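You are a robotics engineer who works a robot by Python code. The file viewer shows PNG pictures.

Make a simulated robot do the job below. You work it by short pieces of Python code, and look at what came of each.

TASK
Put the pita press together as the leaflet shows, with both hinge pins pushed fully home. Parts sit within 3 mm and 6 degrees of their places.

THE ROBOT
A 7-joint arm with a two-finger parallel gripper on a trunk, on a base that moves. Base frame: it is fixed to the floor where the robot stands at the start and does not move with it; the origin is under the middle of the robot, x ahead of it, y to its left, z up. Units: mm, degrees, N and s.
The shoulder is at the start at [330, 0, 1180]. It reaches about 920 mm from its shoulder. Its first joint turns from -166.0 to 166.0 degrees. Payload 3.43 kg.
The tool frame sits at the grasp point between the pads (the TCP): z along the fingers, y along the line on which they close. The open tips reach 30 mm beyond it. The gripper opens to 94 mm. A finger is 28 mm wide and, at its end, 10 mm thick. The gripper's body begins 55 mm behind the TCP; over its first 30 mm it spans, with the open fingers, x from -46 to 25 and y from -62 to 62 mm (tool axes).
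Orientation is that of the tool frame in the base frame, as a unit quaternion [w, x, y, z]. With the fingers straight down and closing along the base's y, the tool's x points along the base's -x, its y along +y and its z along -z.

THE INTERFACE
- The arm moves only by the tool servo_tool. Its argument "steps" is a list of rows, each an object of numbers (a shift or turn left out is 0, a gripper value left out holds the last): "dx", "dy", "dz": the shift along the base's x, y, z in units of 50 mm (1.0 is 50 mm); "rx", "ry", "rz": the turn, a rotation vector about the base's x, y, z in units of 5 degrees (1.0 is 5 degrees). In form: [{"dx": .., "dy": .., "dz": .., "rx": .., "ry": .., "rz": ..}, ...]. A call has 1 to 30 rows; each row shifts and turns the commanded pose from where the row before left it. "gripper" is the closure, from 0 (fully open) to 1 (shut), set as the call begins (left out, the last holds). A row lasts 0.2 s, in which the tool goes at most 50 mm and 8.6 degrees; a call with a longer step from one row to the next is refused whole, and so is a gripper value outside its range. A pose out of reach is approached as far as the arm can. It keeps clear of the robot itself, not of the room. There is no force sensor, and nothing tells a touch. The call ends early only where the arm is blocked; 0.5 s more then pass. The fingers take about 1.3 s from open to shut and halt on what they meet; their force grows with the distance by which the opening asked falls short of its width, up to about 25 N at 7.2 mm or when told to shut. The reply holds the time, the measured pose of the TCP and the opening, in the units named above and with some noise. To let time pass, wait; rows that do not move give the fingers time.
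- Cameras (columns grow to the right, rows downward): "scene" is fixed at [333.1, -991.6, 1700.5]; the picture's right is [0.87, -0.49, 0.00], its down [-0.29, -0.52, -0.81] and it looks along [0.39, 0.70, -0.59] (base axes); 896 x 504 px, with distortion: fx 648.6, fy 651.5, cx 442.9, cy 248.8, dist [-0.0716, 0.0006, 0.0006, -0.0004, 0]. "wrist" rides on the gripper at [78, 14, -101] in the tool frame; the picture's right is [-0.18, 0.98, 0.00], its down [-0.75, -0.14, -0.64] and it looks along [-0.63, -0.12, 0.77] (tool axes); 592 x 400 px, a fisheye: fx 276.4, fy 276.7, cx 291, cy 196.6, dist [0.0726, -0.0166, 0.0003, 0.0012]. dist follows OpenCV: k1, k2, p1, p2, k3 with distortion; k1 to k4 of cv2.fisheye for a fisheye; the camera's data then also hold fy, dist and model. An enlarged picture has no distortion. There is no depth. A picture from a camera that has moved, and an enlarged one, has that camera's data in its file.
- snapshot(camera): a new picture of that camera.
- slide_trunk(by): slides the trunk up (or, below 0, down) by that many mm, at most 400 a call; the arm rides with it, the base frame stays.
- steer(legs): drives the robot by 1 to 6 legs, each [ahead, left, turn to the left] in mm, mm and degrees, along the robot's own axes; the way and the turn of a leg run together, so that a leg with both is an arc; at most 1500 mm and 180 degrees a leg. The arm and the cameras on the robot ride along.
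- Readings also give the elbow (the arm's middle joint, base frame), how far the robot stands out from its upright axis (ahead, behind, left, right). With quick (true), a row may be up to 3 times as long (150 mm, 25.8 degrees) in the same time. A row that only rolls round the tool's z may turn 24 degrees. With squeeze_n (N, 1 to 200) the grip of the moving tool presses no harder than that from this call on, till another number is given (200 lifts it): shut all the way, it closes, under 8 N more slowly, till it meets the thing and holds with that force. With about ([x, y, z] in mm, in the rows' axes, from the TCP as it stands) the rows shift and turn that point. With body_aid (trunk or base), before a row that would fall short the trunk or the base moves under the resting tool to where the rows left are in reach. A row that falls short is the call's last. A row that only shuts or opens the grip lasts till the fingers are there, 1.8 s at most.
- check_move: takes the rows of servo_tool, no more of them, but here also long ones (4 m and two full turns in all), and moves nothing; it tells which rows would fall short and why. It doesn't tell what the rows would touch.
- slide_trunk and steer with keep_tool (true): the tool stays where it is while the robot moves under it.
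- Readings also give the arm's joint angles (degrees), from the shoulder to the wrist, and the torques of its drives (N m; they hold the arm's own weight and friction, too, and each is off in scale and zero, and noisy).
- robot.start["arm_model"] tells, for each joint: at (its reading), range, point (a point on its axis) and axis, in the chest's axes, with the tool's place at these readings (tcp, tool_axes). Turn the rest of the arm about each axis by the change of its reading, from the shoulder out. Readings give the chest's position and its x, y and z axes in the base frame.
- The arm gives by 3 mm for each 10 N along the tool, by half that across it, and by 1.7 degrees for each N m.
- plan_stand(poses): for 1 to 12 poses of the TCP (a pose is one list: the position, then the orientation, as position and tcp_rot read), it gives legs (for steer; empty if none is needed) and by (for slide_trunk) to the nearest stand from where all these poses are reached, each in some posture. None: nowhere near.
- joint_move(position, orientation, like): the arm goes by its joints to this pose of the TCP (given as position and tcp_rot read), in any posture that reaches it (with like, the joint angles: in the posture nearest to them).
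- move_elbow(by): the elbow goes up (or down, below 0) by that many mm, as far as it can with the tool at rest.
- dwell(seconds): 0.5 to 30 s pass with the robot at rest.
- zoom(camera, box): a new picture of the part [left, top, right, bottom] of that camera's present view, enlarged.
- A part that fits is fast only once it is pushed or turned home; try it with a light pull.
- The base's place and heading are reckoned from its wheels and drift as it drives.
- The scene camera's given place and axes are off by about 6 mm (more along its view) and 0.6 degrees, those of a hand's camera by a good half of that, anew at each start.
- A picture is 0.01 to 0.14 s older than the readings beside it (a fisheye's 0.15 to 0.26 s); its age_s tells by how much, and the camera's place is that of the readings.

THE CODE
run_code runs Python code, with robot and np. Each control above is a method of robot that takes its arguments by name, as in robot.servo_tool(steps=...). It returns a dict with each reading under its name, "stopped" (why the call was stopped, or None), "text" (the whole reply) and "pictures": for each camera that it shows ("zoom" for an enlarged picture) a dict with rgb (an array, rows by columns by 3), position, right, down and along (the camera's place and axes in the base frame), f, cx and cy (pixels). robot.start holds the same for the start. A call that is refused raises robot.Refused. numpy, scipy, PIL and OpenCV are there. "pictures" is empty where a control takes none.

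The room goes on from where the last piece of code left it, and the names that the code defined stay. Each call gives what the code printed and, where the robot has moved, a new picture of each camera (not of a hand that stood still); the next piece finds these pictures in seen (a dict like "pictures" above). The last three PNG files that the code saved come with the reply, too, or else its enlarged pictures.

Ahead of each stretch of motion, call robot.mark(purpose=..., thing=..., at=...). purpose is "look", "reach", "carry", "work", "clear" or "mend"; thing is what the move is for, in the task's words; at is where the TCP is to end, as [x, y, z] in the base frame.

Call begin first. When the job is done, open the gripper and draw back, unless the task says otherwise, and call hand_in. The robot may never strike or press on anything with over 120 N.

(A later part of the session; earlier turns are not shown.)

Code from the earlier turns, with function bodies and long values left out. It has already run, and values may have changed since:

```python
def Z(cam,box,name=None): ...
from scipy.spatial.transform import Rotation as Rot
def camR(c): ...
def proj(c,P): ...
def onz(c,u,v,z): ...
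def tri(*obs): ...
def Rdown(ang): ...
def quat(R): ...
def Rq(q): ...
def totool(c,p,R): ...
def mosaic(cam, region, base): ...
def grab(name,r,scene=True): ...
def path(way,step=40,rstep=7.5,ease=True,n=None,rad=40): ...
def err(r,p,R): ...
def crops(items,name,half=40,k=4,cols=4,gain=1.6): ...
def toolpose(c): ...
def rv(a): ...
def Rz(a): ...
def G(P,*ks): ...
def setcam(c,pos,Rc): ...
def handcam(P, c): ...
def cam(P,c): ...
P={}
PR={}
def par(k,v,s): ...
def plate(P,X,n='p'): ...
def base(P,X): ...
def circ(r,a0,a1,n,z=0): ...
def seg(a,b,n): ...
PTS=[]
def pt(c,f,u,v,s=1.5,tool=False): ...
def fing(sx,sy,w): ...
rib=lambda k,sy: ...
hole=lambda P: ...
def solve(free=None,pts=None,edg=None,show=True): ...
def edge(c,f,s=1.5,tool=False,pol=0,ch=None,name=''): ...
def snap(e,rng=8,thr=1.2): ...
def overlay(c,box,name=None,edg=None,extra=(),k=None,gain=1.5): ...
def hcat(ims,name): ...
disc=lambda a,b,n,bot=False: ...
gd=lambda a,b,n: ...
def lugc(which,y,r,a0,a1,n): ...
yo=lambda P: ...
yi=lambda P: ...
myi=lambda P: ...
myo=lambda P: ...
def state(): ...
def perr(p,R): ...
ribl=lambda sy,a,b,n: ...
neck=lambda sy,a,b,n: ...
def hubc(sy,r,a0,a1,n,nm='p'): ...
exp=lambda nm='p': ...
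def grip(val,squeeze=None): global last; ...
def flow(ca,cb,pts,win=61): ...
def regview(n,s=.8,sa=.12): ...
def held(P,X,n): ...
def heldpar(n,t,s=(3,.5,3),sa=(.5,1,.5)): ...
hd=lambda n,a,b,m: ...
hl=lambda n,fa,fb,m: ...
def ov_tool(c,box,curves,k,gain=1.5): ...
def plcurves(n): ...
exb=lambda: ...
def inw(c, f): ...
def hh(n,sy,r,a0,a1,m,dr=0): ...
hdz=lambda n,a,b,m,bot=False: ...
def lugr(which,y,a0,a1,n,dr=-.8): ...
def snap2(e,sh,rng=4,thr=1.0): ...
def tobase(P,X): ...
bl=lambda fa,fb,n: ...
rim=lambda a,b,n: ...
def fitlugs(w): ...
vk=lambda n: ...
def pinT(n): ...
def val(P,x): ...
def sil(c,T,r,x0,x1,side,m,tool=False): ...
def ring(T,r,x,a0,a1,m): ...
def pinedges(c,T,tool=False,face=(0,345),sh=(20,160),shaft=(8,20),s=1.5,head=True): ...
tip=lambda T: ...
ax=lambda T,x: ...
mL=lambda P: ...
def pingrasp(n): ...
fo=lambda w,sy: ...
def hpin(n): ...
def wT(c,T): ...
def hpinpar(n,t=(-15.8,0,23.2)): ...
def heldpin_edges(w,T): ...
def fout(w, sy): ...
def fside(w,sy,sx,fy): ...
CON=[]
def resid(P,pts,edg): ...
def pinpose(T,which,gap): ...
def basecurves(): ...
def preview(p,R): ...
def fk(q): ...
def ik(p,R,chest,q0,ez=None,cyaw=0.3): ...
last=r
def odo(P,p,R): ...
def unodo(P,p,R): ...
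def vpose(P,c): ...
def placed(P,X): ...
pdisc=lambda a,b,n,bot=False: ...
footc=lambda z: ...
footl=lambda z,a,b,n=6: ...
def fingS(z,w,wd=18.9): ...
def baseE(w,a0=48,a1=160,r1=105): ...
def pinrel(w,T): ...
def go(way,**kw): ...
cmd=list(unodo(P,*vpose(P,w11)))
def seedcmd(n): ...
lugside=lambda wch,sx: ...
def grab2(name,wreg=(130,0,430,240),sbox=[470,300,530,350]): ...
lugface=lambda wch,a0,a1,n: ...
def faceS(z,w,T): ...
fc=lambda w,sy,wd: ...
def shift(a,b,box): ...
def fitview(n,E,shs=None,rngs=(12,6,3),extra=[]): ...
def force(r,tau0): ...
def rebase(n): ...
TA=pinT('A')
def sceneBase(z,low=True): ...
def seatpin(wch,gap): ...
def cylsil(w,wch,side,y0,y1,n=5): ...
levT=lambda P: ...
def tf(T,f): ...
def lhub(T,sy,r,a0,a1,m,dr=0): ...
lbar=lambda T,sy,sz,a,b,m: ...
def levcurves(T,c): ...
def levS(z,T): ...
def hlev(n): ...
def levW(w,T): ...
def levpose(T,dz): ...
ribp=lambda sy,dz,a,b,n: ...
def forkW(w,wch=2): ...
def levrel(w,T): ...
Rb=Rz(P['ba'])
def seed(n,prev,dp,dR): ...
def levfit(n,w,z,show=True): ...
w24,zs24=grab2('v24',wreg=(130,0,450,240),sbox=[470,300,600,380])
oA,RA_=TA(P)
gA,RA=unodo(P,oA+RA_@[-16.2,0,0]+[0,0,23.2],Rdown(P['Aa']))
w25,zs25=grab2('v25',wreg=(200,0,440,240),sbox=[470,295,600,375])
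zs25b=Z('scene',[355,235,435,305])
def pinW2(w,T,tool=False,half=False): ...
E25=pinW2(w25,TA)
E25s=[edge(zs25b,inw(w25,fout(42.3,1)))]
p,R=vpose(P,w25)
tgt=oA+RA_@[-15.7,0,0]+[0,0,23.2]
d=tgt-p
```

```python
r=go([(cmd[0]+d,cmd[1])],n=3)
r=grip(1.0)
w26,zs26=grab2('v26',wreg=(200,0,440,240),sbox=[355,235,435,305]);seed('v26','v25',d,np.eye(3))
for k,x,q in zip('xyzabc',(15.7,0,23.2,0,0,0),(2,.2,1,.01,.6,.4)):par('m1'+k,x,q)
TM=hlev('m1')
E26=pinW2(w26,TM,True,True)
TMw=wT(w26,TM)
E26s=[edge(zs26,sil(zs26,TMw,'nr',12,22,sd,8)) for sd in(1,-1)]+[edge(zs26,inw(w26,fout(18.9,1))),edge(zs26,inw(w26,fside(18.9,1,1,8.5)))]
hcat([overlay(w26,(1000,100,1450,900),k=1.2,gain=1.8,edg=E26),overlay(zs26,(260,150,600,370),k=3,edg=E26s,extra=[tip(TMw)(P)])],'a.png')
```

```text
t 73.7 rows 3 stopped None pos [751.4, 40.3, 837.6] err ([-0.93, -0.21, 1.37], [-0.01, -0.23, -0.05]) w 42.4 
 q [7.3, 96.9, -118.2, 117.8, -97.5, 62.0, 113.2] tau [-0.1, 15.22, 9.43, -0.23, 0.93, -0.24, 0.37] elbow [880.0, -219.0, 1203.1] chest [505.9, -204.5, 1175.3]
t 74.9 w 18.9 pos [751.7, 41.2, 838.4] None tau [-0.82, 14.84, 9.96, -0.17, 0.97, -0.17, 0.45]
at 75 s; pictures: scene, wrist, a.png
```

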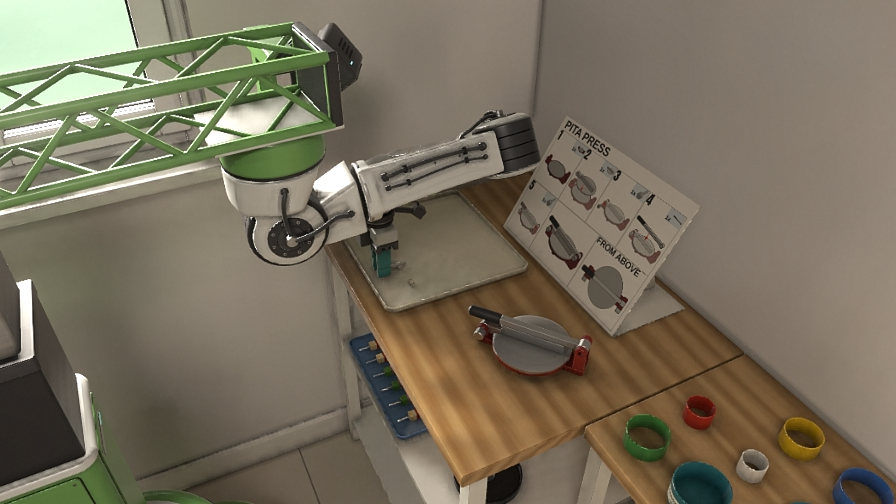

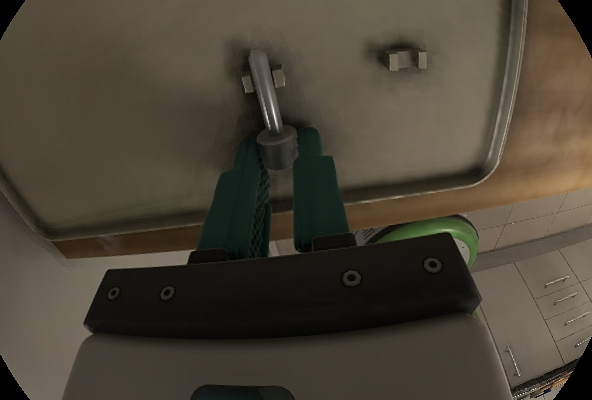

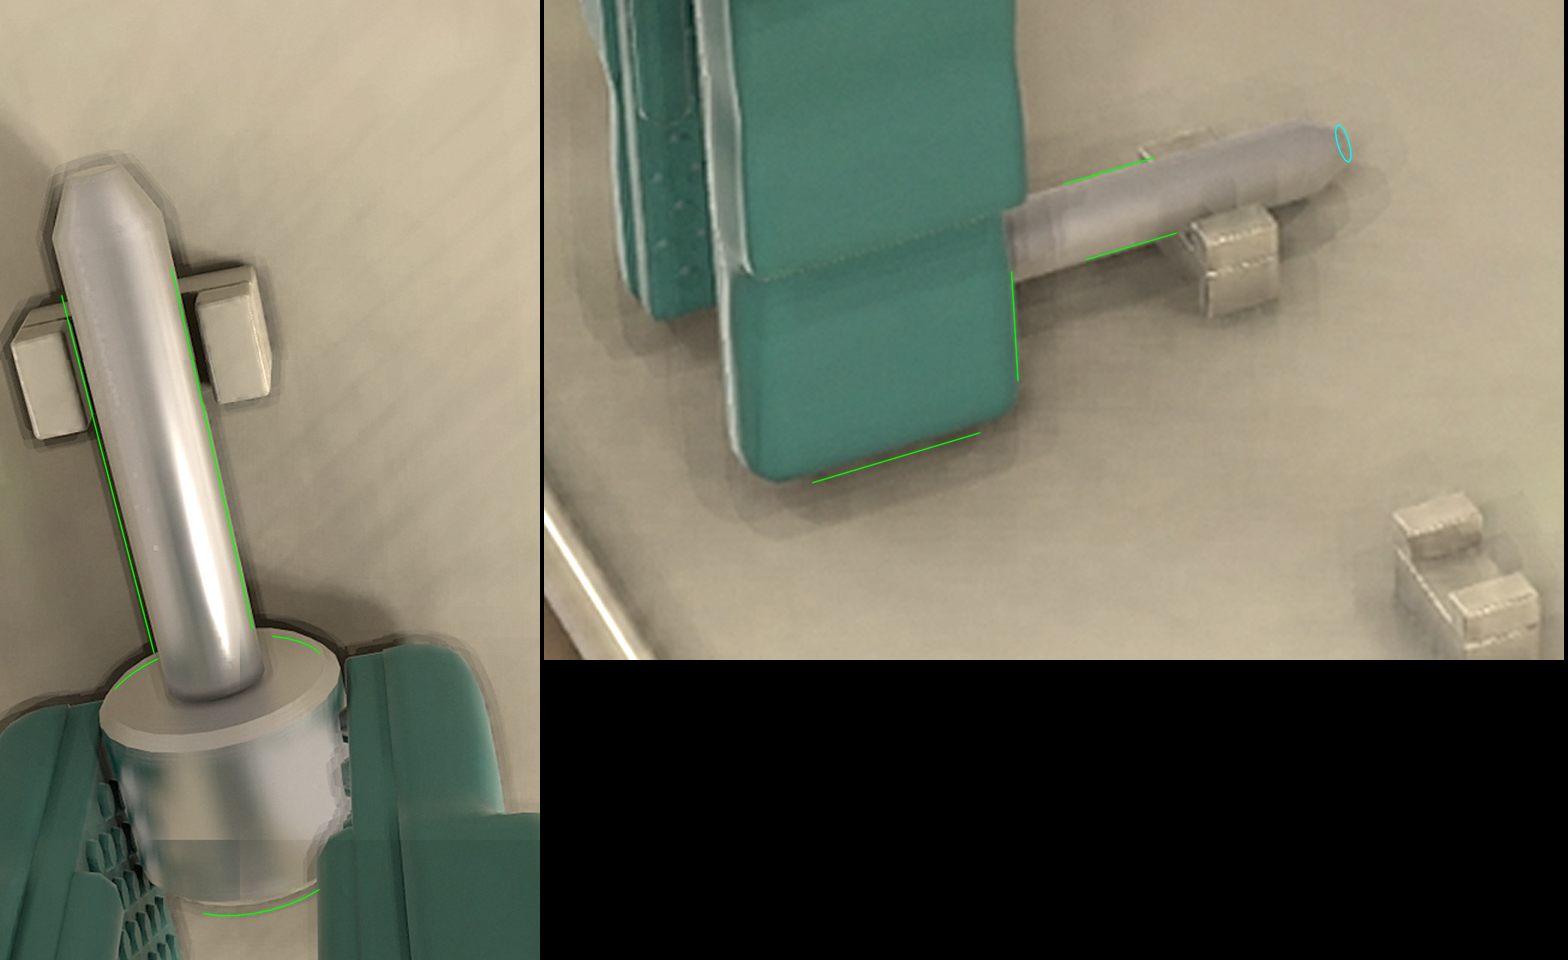

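```python
for e,sh in zip(E26+E26s,[(3,-1),(3,-1),(2,-5),(2,-5),(2,-7),(0,0),(0,0),(-1,-3),(0,0)]):snap2(e,sh,3,.8)
pt(zs26,inw(w26,lambda P:np.array(fing(-1,-1,18.9)(P))),260+(660-544)/3,150+322/3,.7)
pt(w26,ax(TMw,'nl'),1000+92/1.2,100+170/1.2,2)
CON.append(lambda P:[(TMw(P)[0][2]-P['Az'])/.25,TMw(P)[1][2,0]/np.radians(.4)])
for it in range(2):
    solve(free=vk('v26')+vk('m1'),pts=PTS[-2:],edg=E26+E26s)
    for e in E26+E26s:snap(e,3,.8)
CON.clear()
pp,Rpp=unodo(P,*pinpose(TM,2,41.6+5));u=Rz(P['ba']-90-P['oa'])[:,0];print(pp,np.degrees(Rot.from_matrix(Rpp@Rdown(P['ba']-90).T).as_rotvec()))
robot.mark(purpose='carry',thing='second hinge pin',at=pp.tolist())
r=go([(cmd[0]+[0,0,88],cmd[1]),(pp-u*42+[0,0,42],Rpp),(pp-u*26,Rpp),(pp,Rpp)],step=34,rad=26)
w27,zs27=grab2('v27',wreg=(130,0,530,240),sbox=[510,320,640,400]);rebase('v27')
overlay(w27,(500,0,2400,1100),'a.png',k=.85,gain=1.8,edg=pinW2(w27,TM,True,True),extra=basecurves()[:1]+exb()[5:]);overlay(zs27,(0,0,896,506),'b.png',k=1.5,extra=[inw(w27,fout(18.9,1))(P),tip(wT(w27,TM))(P)]);
```

```text
rms 0.39 m1x=15.90(0.11) m1y=0.12(0.05) m1z=24.29(0.19) m1a=0.00(0.01) m1b=-0.23(0.30) m1c=-0.08(0.13)
rms 0.38 m1x=15.90(0.11) m1y=0.12(0.05) m1z=24.34(0.19) m1a=0.00(0.01) m1b=-0.20(0.30) m1c=-0.10(0.12)
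[ 890.08 -436.83  880.1 ] [ 0.11 -0.16  0.14]
t 79.8 rows 22 stopped None pos [889.0, -438.2, 881.7] err ([-1.08, -1.37, 1.6], [0.03, 0.09, -0.11]) w 18.9 
 q [77.6, 100.6, -115.3, 100.2, -83.3, 63.4, -16.0] tau [0.32, 17.58, 11.15, -1.25, 0.99, -0.34, 0.35] elbow [616.6, -558.6, 1228.3] chest [505.0, -205.5, 1178.4]
at 80 s; pictures: scene, wrist, a.png, b.png
```

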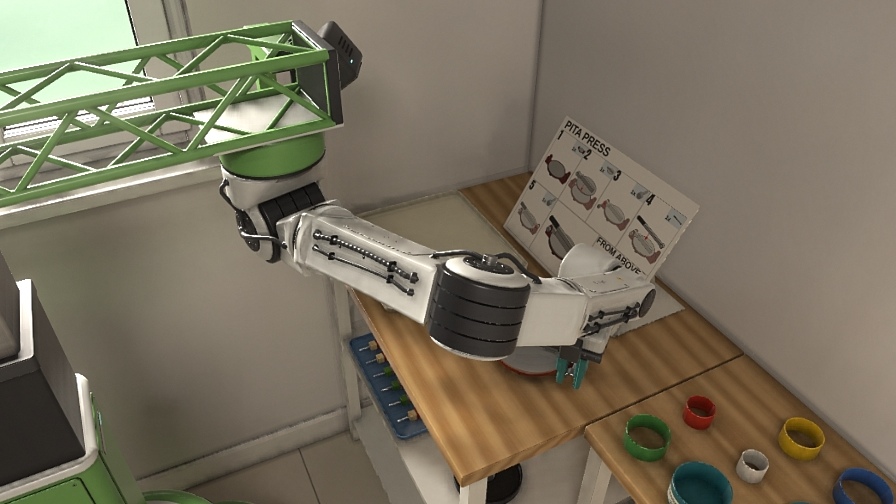

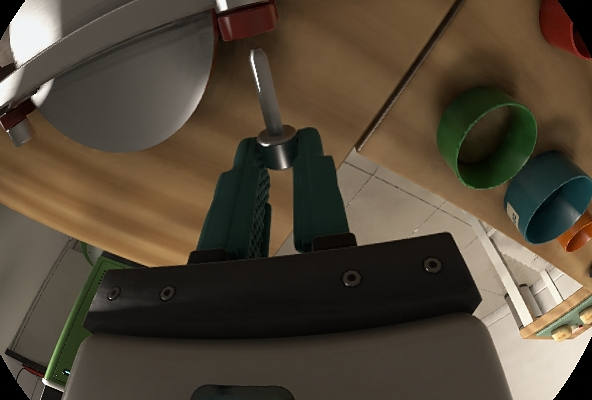

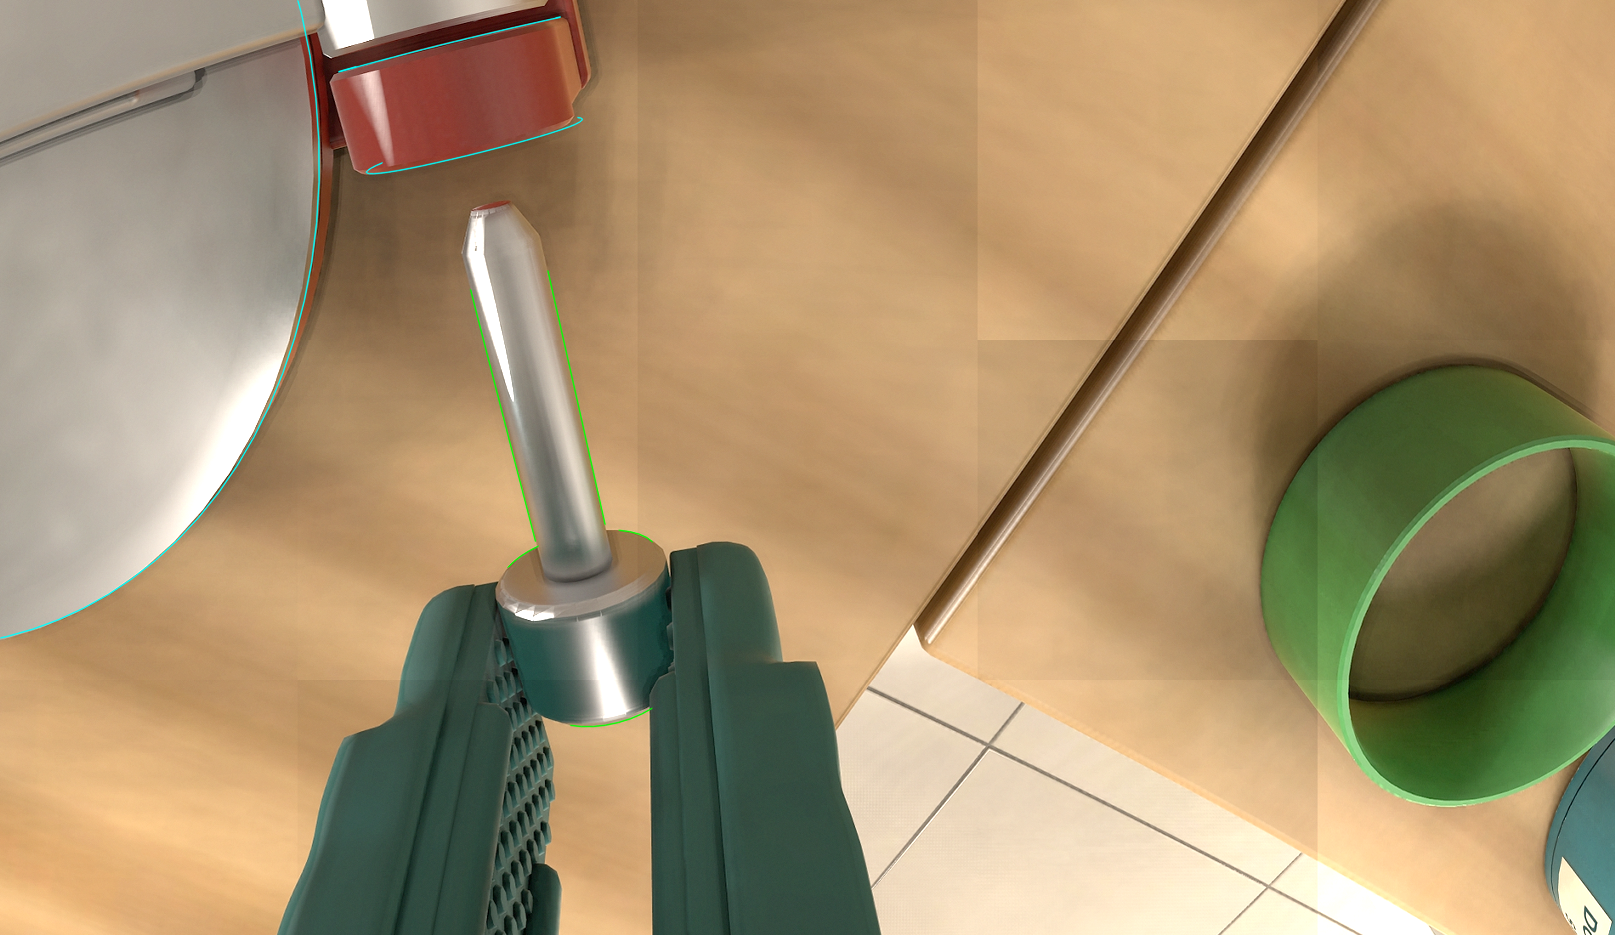

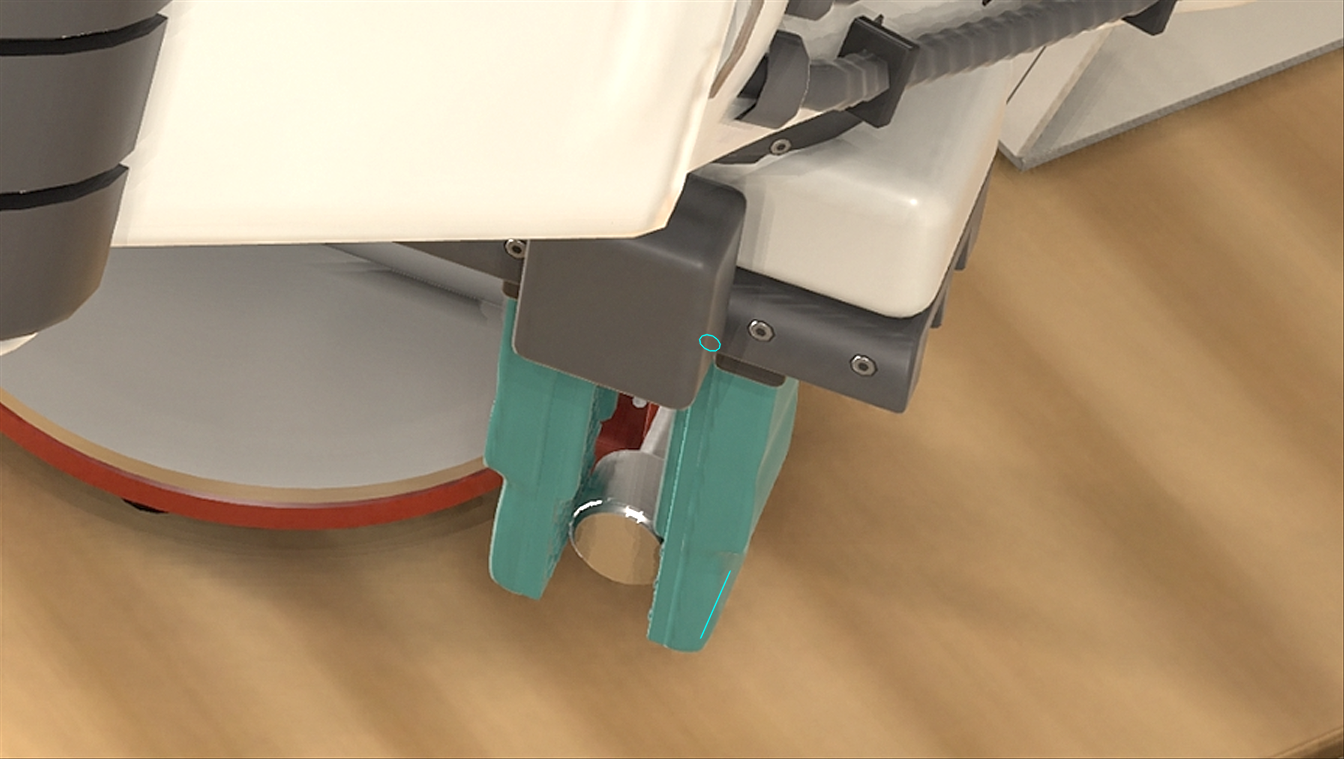

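```python
w27,zs27=grab2('v27',wreg=(40,0,360,200),sbox=[510,320,640,400]);rebase('v27')
TMw=wT(w27,TM)
E27=[edge(w27,pdisc(55,135,30)),cylsil(w27,2,1,12.5,19),cylsil(w27,2,-1,12.5,19),edge(w27,lugr(2,yo,40,140,10))]
E27s=[edge(zs27,ring(TMw,lambda P:P['nR']-1.5,mL,200,330,14))]
crops([(zs27,*proj(cam(P,zs27),inw(w27,lambda P:np.array(fing(-1,sy,18.9)(P)))(P))[0],'c%d'%sy) for sy in(-1,1)]+[(zs27,*proj(cam(P,zs27),ax(TMw,mL)(P))[0],'face')],'b.png',half=40,k=6,cols=3)
print([proj(cam(P,zs27),inw(w27,lambda P:np.array(fing(-1,sy,18.9)(P)))(P))[0] for sy in(-1,1)],proj(cam(P,zs27),ax(TMw,mL)(P))[0])
overlay(w27,(800,0,1300,330),'a.png',k=3,gain=1.8,edg=E27);
```

```text
[array([355.52, 399.59]), array([427.85, 425.84])] [410.54 364.08]
at 80 s; pictures: b.png, a.png
```

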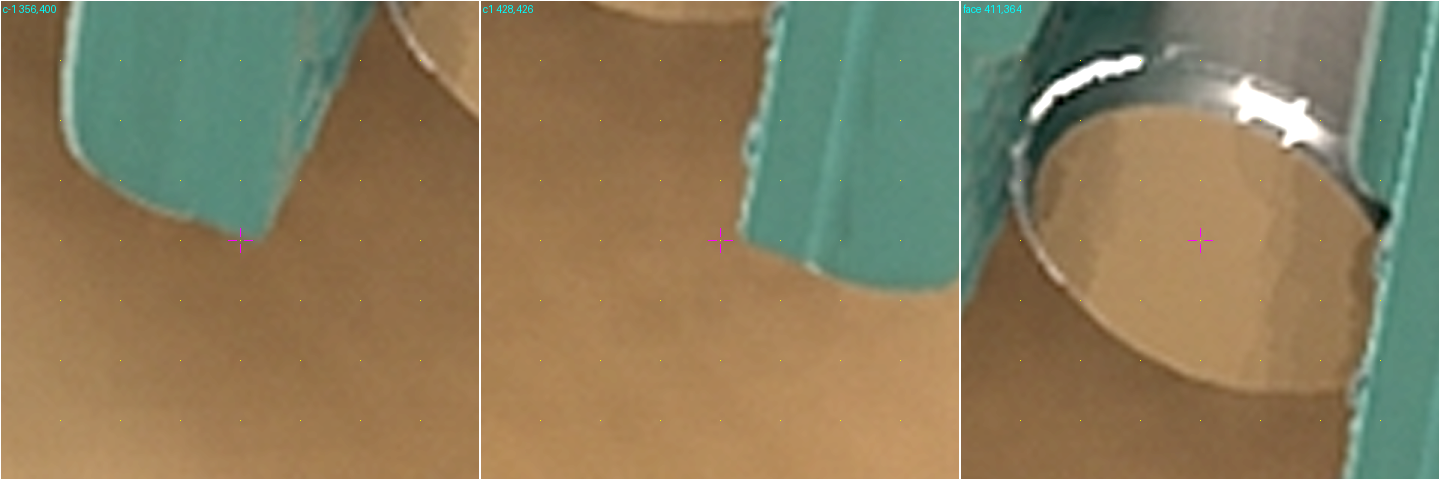

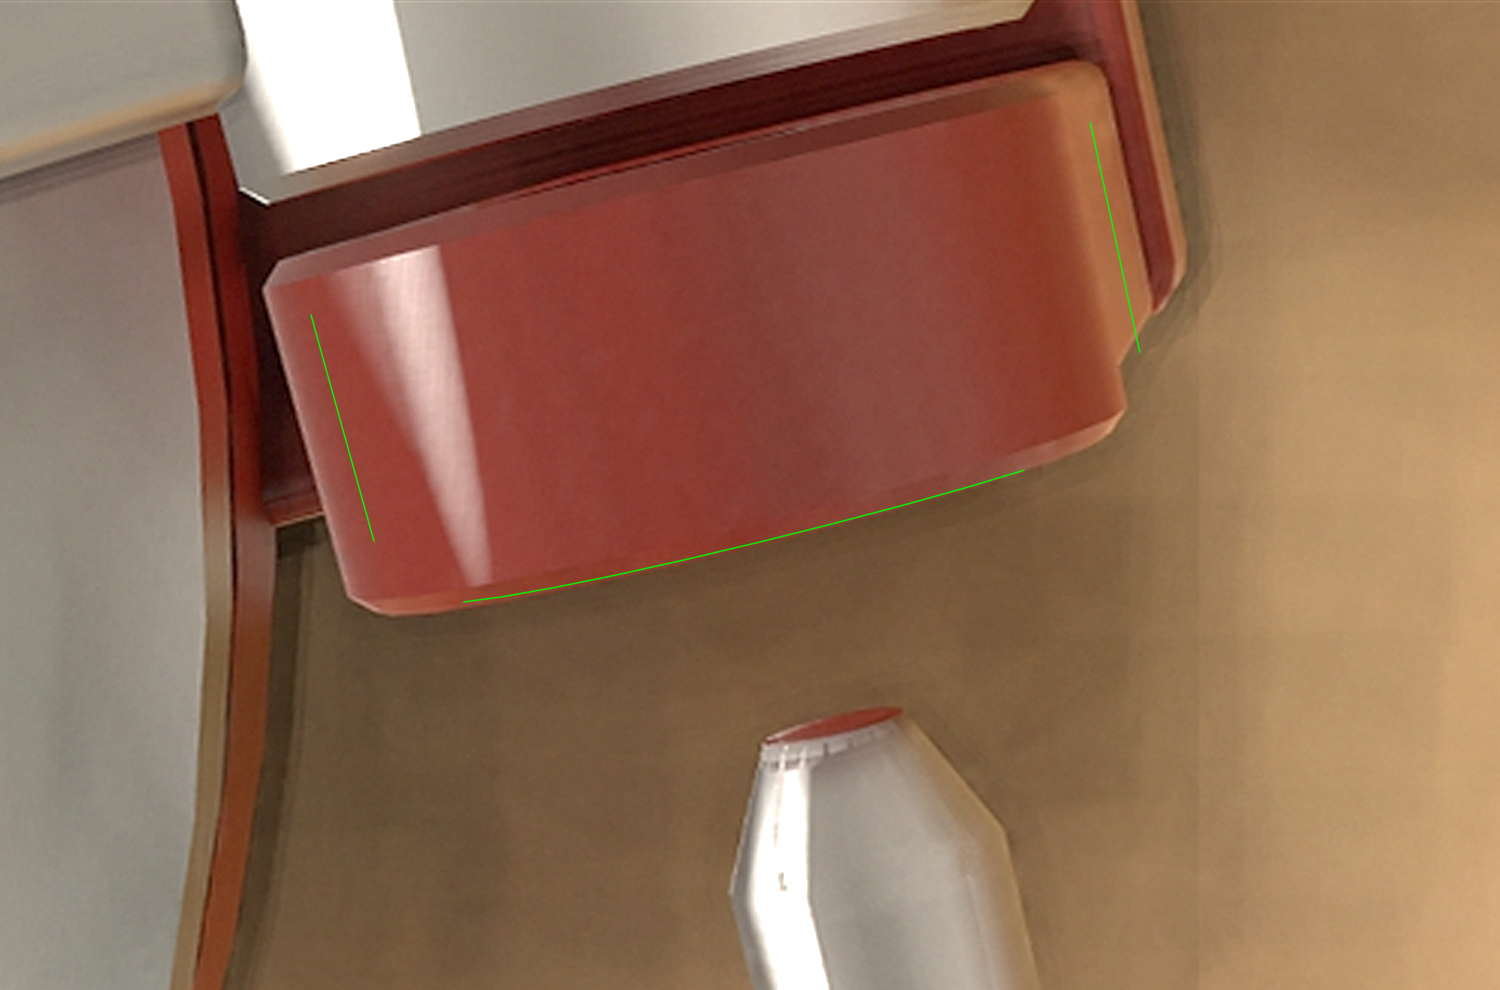

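```python
a=[cylsil(w27,2,sd,12.5,19) for sd in(1,-1)];sdl=1 if proj(cam(P,w27),a[0]['f'](P))[0,0]<proj(cam(P,w27),a[1]['f'](P))[0,0] else -1
E27=[edge(w27,pdisc(55,135,30)),cylsil(w27,2,sdl,12.5,19),cylsil(w27,2,-sdl,19.3,19.9,3),edge(w27,lugr(2,yo,40,140,10))]
for e,sh,rg in zip(E27,[(-3,0),(-13,0),(-8,0),(0,0)],(8,4,4,3)):snap2(e,sh,rg)
snap2(E27s[0],(2.5,.5),3)
pt(zs27,inw(w27,lambda P:np.array(fing(-1,-1,18.9)(P))),359,399.3,.6);pt(zs27,inw(w27,lambda P:np.array(fing(-1,1,18.9)(P))),430.8,425.8,.6)
E27+=[]
for it in range(2):
    solve(free=vk('v27'),pts=PTS[-2:],edg=E27+E27s)
    print(pinrel(w27,TM),G(P,'L2','yo','H2'))
    for e in E27+E27s:snap(e,3,1.)
print(G(P,*vk('v27')),[round(PR[k][0],2) for k in vk('v27')],unodo(P,*vpose(P,w27))[0],cmd[0])
hcat([overlay(w27,(800,0,1300,330),k=2,gain=1.8,edg=E27),overlay(zs27,(330,300,500,450),k=4,edg=E27s)],'a.png')
overlay(w27,(0,0,1000,900),'b.png',k=1.2,gain=1.8,edg=E27,extra=[lugr(1,yo,0,180,20)(P),ring(seatpin(1,.67),8.5,mL,0,360,30)(P)]);
```

```text
rms 0.78 
(array([-97.33,  68.89,  36.37]), array([-97.48,  27.25,  36.23])) [96.24 20.9  35.2 ]
rms 0.6 
(array([-97.41,  68.88,  36.43]), array([-97.58,  27.24,  36.31])) [96.24 20.9  35.2 ]
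[ 0.59 -1.18  0.35  0.    0.3   0.07] [-0.05, -0.41, 0.34, -0.03, 0.05, 0.09] [ 889.7  -438.56  881.38] [ 890.08 -436.83  880.1 ]
at 80 s; pictures: a.png, b.png
```

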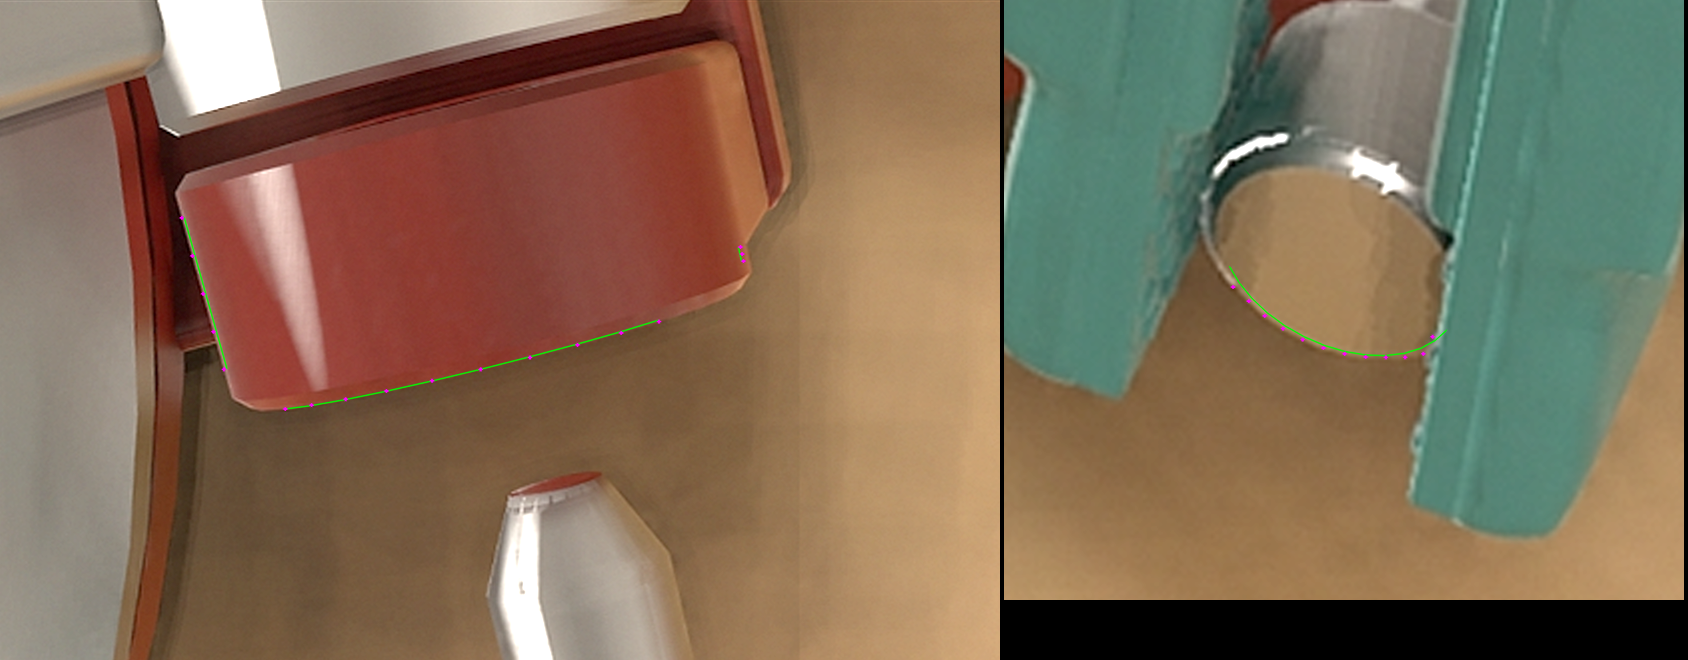

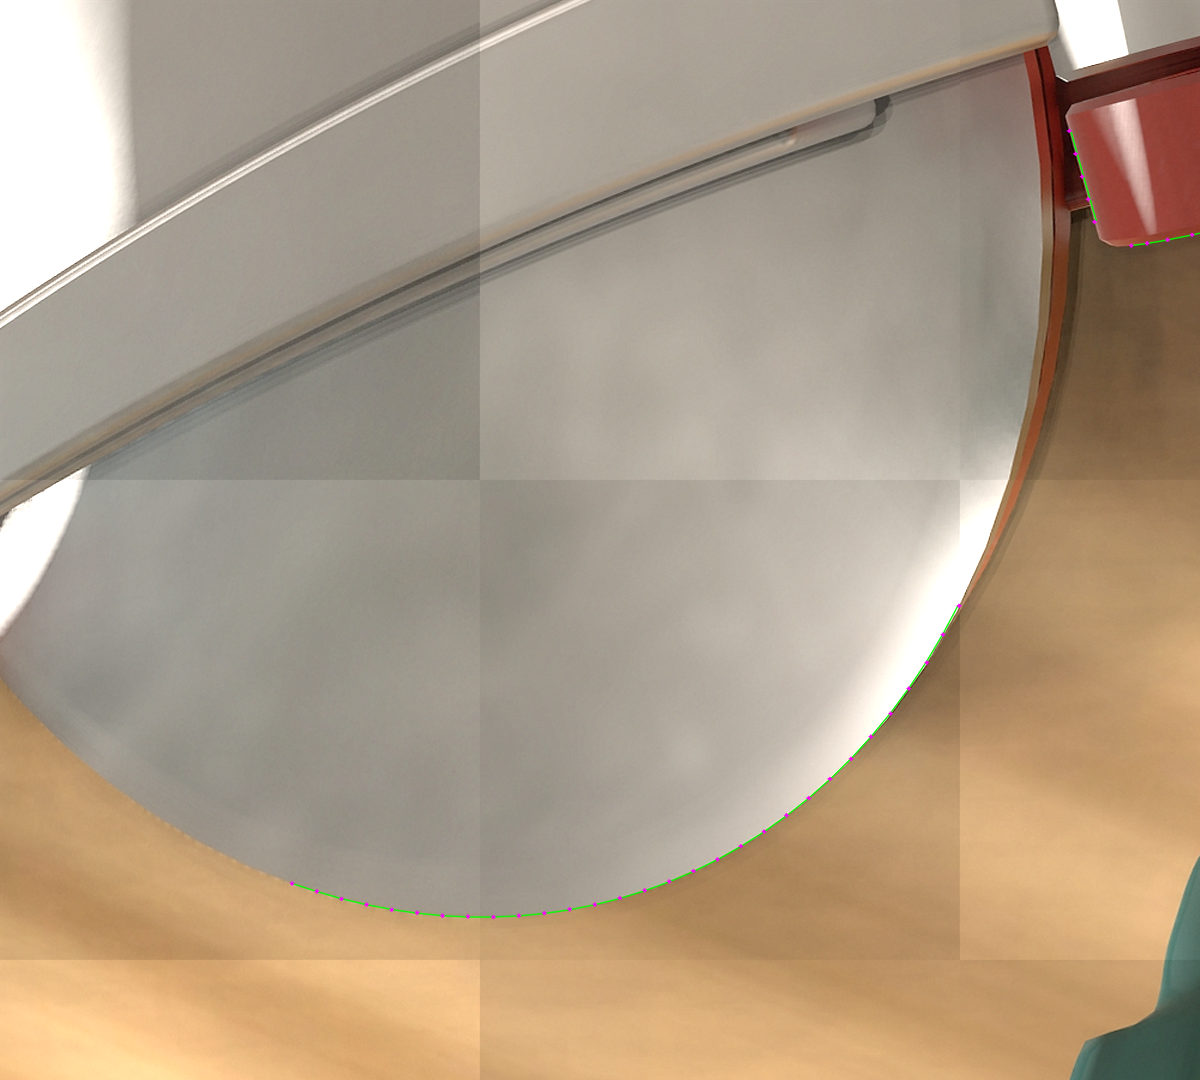

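```python
Rb=Rz(P['ba']);tau27=last['joint torques']
robot.mark(purpose='work',thing='second hinge pin',at=(cmd[0]+u*47.5).tolist())
p1=cmd[0]+Rb@[1.2,0,-1.1]
r=go([(p1+u*3,cmd[1]),(p1+u*25,cmd[1])],step=4,rad=1,ease=False)
F=force(last,tau27);print('F',F,F@u)
w28,zs28=grab2('v28',wreg=(40,0,360,200),sbox=[510,320,640,400]);seed('v28','v27',Rb@[1.2,0,-1.1]+u*25,np.eye(3))
print('base rim',shift(zs27,zs28,(20,280,280,370)))
overlay(w28,(800,0,1500,900),'a.png',k=1.3,gain=1.8,edg=pinW2(w28,TM,True,True),extra=basecurves()[:1]+exb()[5:]);
```

```text
t 81.6 rows 7 stopped None pos [910.4, -421.7, 881.5] err ([0.43, -0.08, 2.5], [-0.08, 0.06, -0.11]) w 18.9 
 q [73.8, 99.8, -115.1, 97.9, -82.9, 64.0, -14.3] tau [-0.87, 16.45, 10.81, -1.08, 1.16, -0.33, 0.44] elbow [638.7, -547.0, 1224.6] chest [505.1, -205.5, 1178.3]
F [ 1.13  1.49 -2.64] 1.7793103508793602
base rim [-0.01 -0.05]
at 82 s; pictures: scene, wrist, a.png
```

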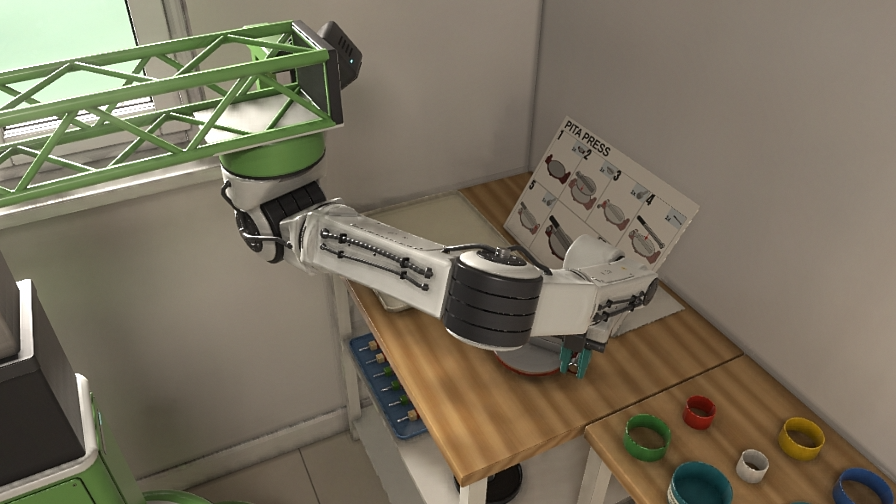

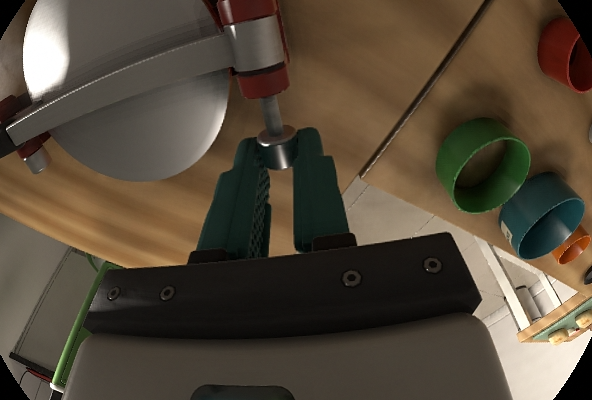

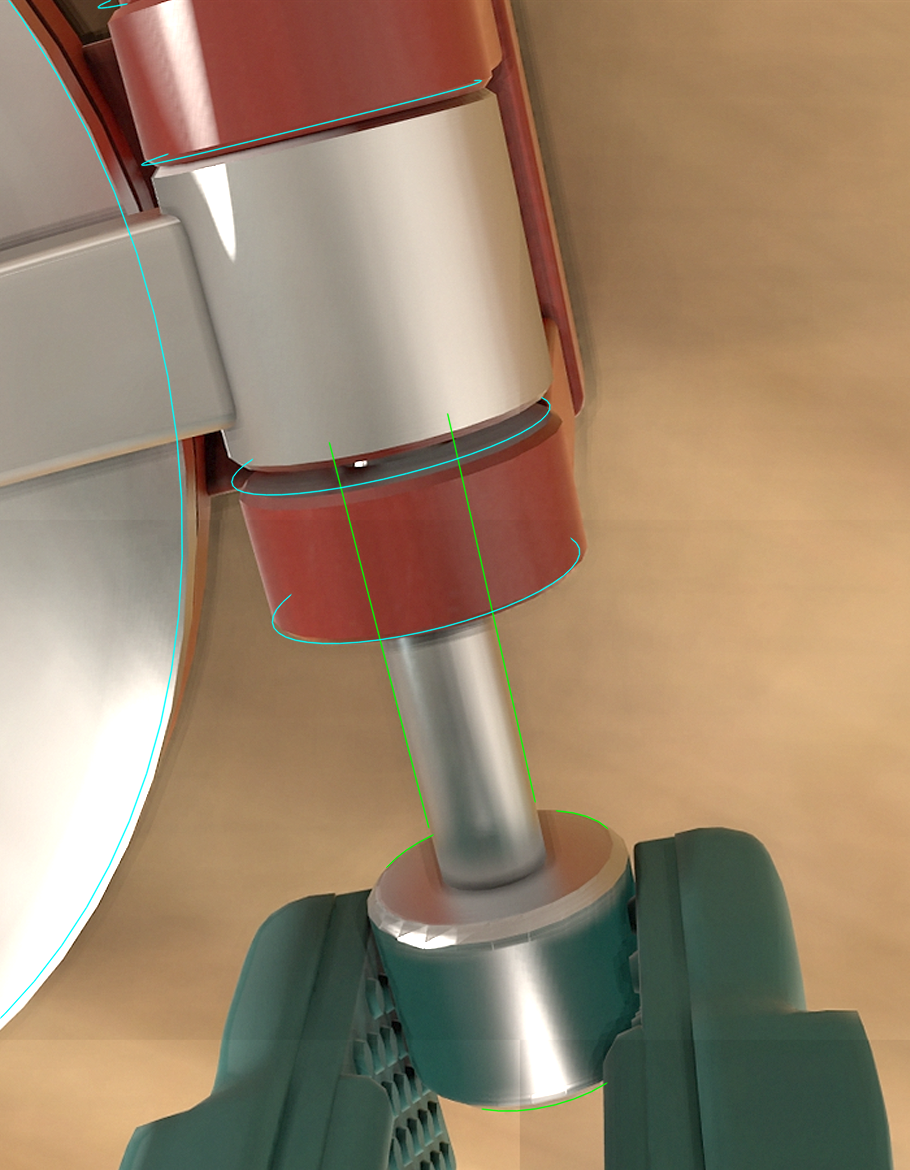

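```python
r=go([(cmd[0]+u*22.6+Rb@[-.2,0,0],cmd[1])],n=7)
F=force(last,tau27);print('F',F,F@u)
w29,zs29=grab2('v29',wreg=(160,0,360,200),sbox=[510,320,640,400]);seed('v29','v28',u*22.6,np.eye(3))
print('base rim',shift(zs27,zs29,(20,280,280,370)))
overlay(w29,(900,150,1500,900),'a.png',k=1.6,gain=1.8,edg=pinW2(w29,TM,True,True)[2:],extra=exb()[5:]);
```

```text
t 83.1 rows 7 stopped None pos [926.2, -411.0, 880.8] err ([-2.47, -2.07, 1.8], [-0.26, 0.24, 0.25]) w 18.9 
 q [70.7, 99.3, -114.9, 95.7, -82.5, 64.7, -13.7] tau [-2.36, 17.47, 12.17, -1.44, 1.31, -0.97, 0.25] elbow [657.4, -541.7, 1223.6] chest [504.9, -205.6, 1178.4]
F [ 4.04  2.48 -0.72] 4.731085718424807
base rim [-0.01 -0.12]
at 83 s; pictures: scene, wrist, a.png
```

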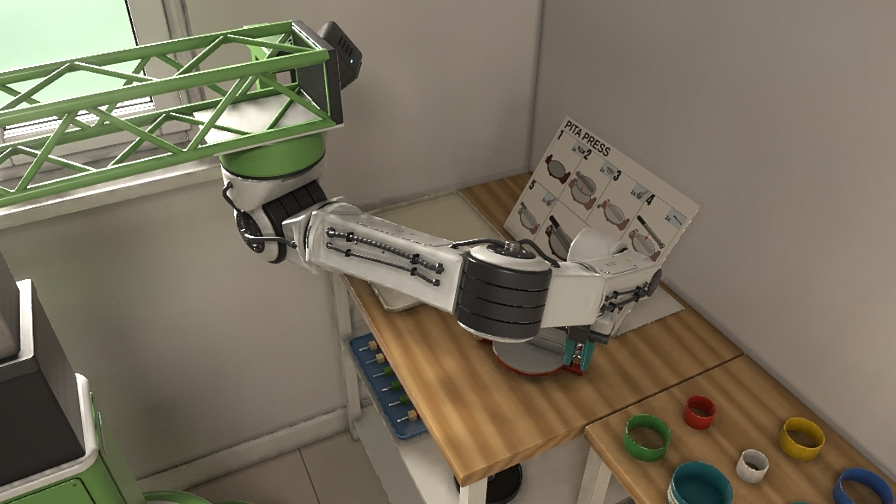

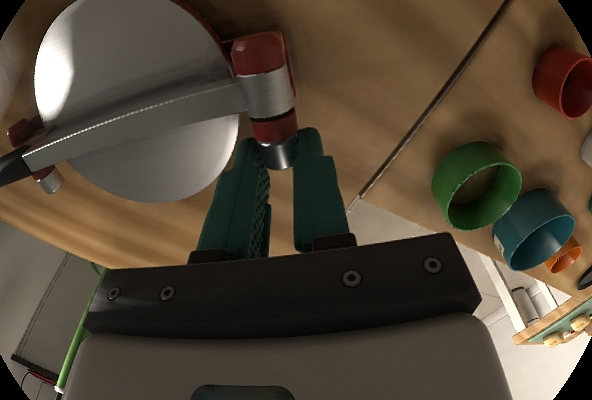

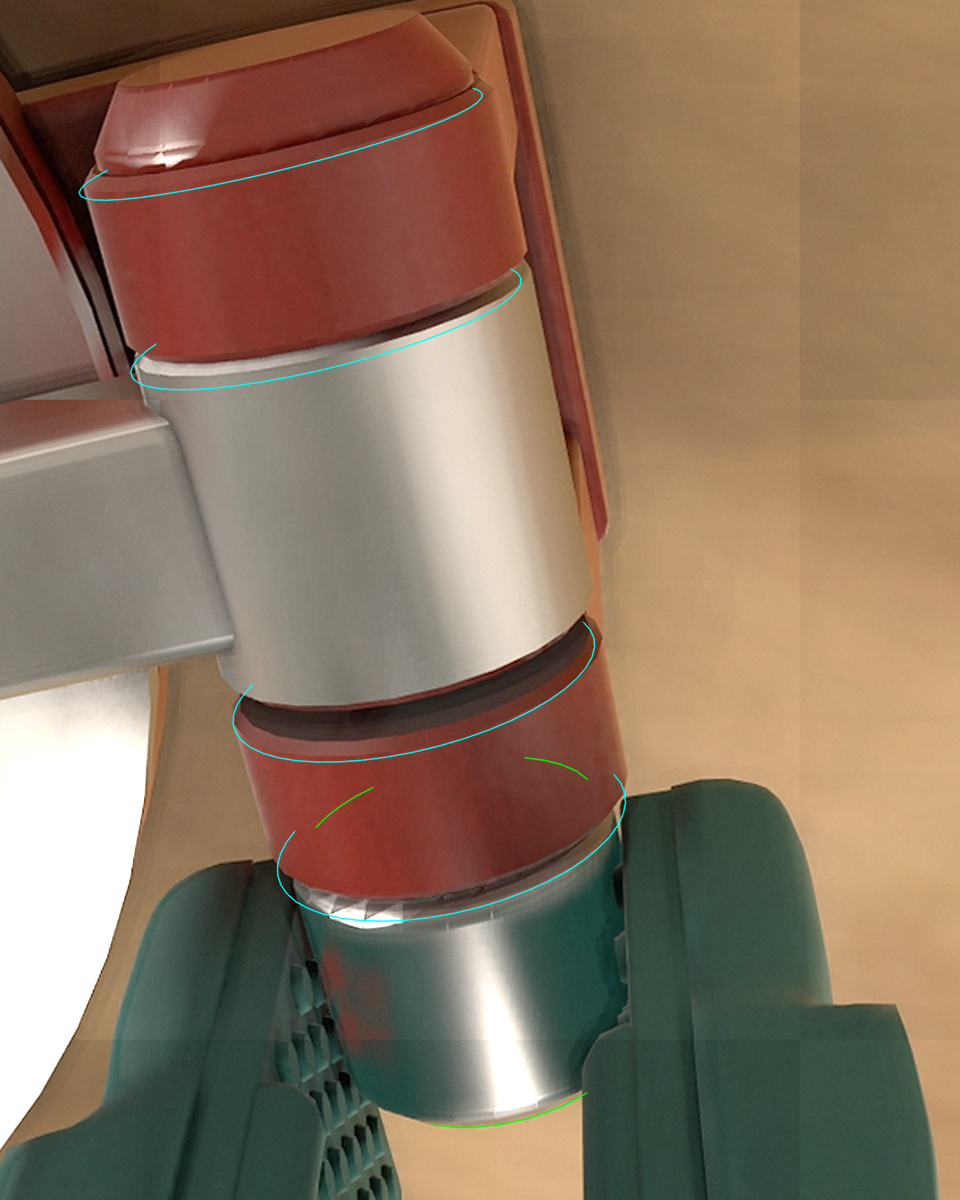

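```python
E29=[edge(w29,lugr(2,yo,50,130,10)),edge(w29,lugr(2,myi,50,130,10)),cylsil(w29,2,1,12.5,19),cylsil(w29,2,-1,12.5,19),cylsil(w29,2,sdl,-19,-12.5)]
for e,sh in zip(E29,[(0,-9),(0,-9),(2,0),(2,0),(2,0)]):snap2(e,sh,4)
E29s=[edge(zs29,ring(wT(w29,TM),lambda P:P['nR']-1.5,mL,200,330,14))];snap(E29s[0],5)
for it in range(2):
    solve(free=vk('v29'),pts=PTS[:1],edg=E29+E29s,show=False);print(pinrel(w29,TM),'gap',pinrel(w29,TM)[0][1]-P['sx0']-P['yo'])
    for e in E29+E29s:snap(e,3,1.)
hcat([overlay(w29,(1000,500,1400,900),k=2.5,gain=1.8,edg=E29+[edge(w29,ring(TM,'sr0','sx0',20,160,14),tool=True),edge(w29,ring(TM,'nR',-.2,20,160,14),tool=True)]),overlay(zs29,(380,150,560,350),k=3.5,edg=E29s)],'a.png')
```

```text
(array([-96.  ,  22.16,  35.45]), array([-96.02, -19.47,  35.2 ])) gap 0.5883928825024327
(array([-95.99,  22.22,  35.4 ]), array([-96.03, -19.42,  35.18])) gap 0.6400698062234369
at 83 s; pictures: a.png
```

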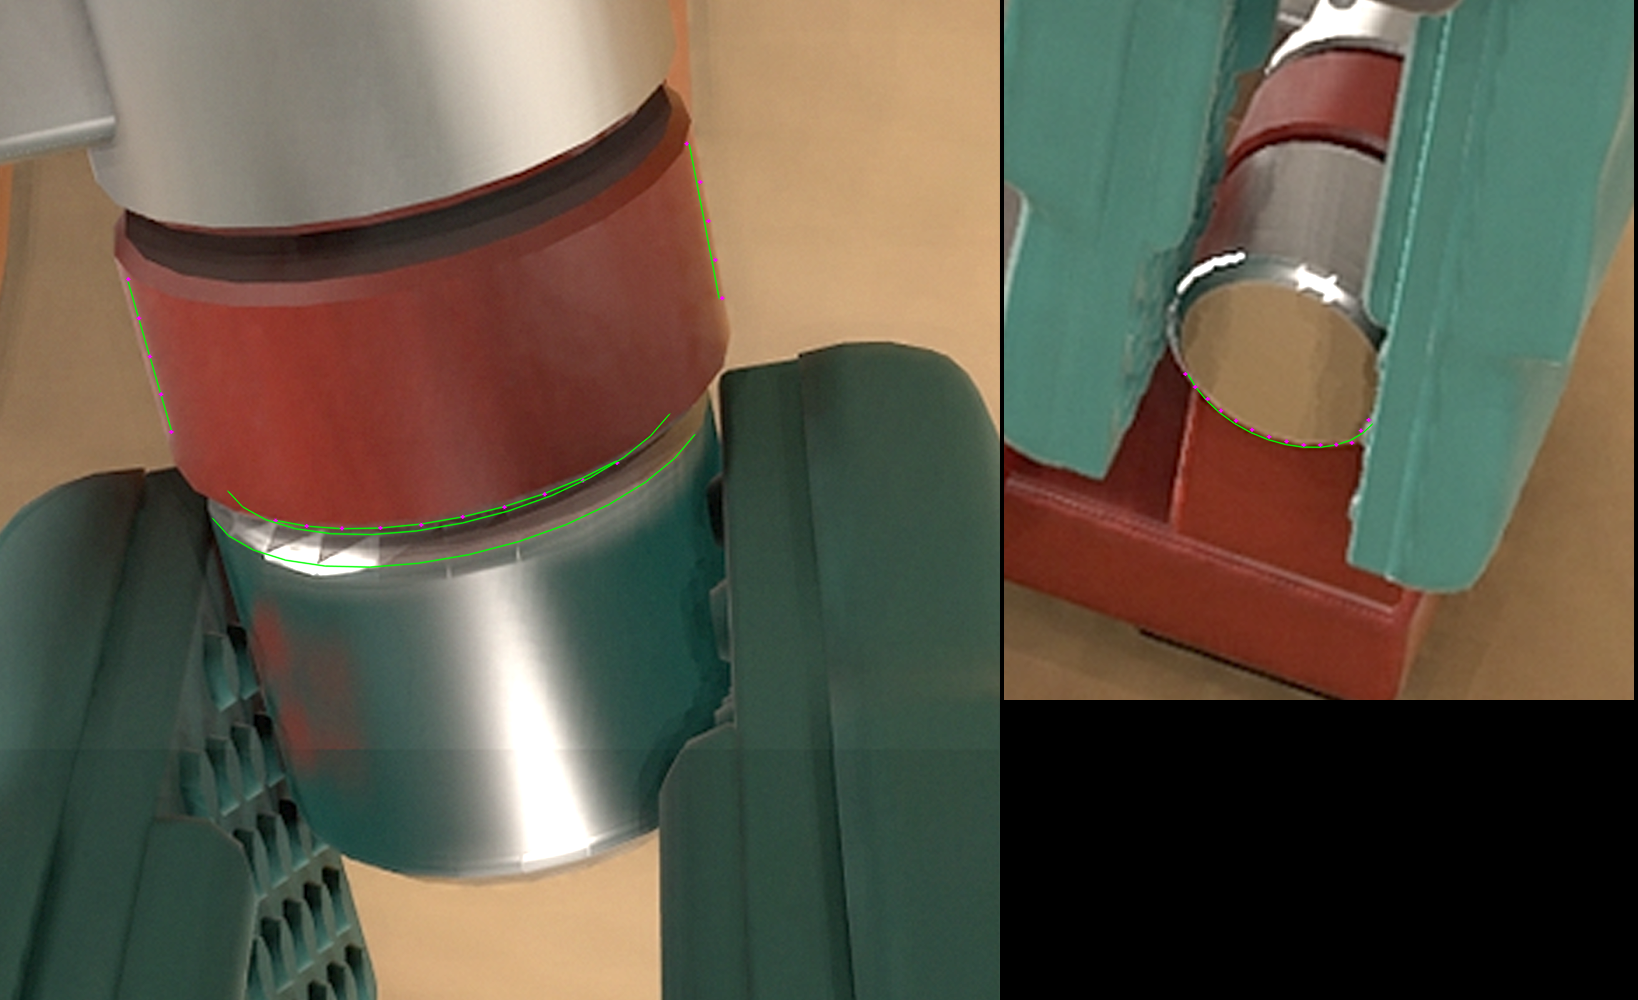

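```python
tq,Rq_=unodo(P,base(P,[-P['L2']-1,6.3,85])[0],Rdown(P['ba']+180))
robot.mark(purpose='reach',thing='second hinge pin, to pinch it home',at=(tq-[0,0,25]).tolist())
r=grip(0.68)
r=go([(cmd[0]+[0,0,27]-u*1,Rz(-4)@cmd[1]),(tq,Rq_)],gripper=0.16,step=12,rstep=8.4,rad=5)
w30,zs30=grab2('v30',wreg=(130,40,450,280),sbox=[510,310,640,390]);rebase('v30')
E30=[edge(w30,lugr(2,myo,60,150,10)),cylsil(w30,2,1,12.5,19),cylsil(w30,2,-1,12.5,19),cylsil(w30,2,1,-19,-12.5),cylsil(w30,2,-1,-19,-12.5),edge(w30,pdisc(110,160,16)),edge(w30,pdisc(205,260,16))]
overlay(w30,(700,400,1900,1200),'a.png',k=1.3,gain=1.8,edg=E30,extra=[ring(seatpin(2,.67),8.5,mL,0,360,30)(P),lugc(2,lambda P:-24.6,8,0,180,20)(P)]);
```

```text
t 83.9 w 29.9 pos [927.6, -408.2, 880.2] None tau [-0.25, 17.28, 10.8, -1.69, 0.88, -0.3, 0.4]
t 87.4 rows 15 stopped None pos [954.2, -393.3, 907.7] err ([-0.02, 0.58, 2.09], [0.11, 0.2, 0.16]) w 79.3 
 q [65.1, 105.3, -118.5, 92.9, -73.9, 61.9, 74.7] tau [-1.08, 17.51, 10.25, -2.88, 0.9, -0.21, 0.4] elbow [686.2, -520.6, 1256.7] chest [505.1, -205.5, 1178.3]
at 87 s; pictures: scene, wrist, a.png
```

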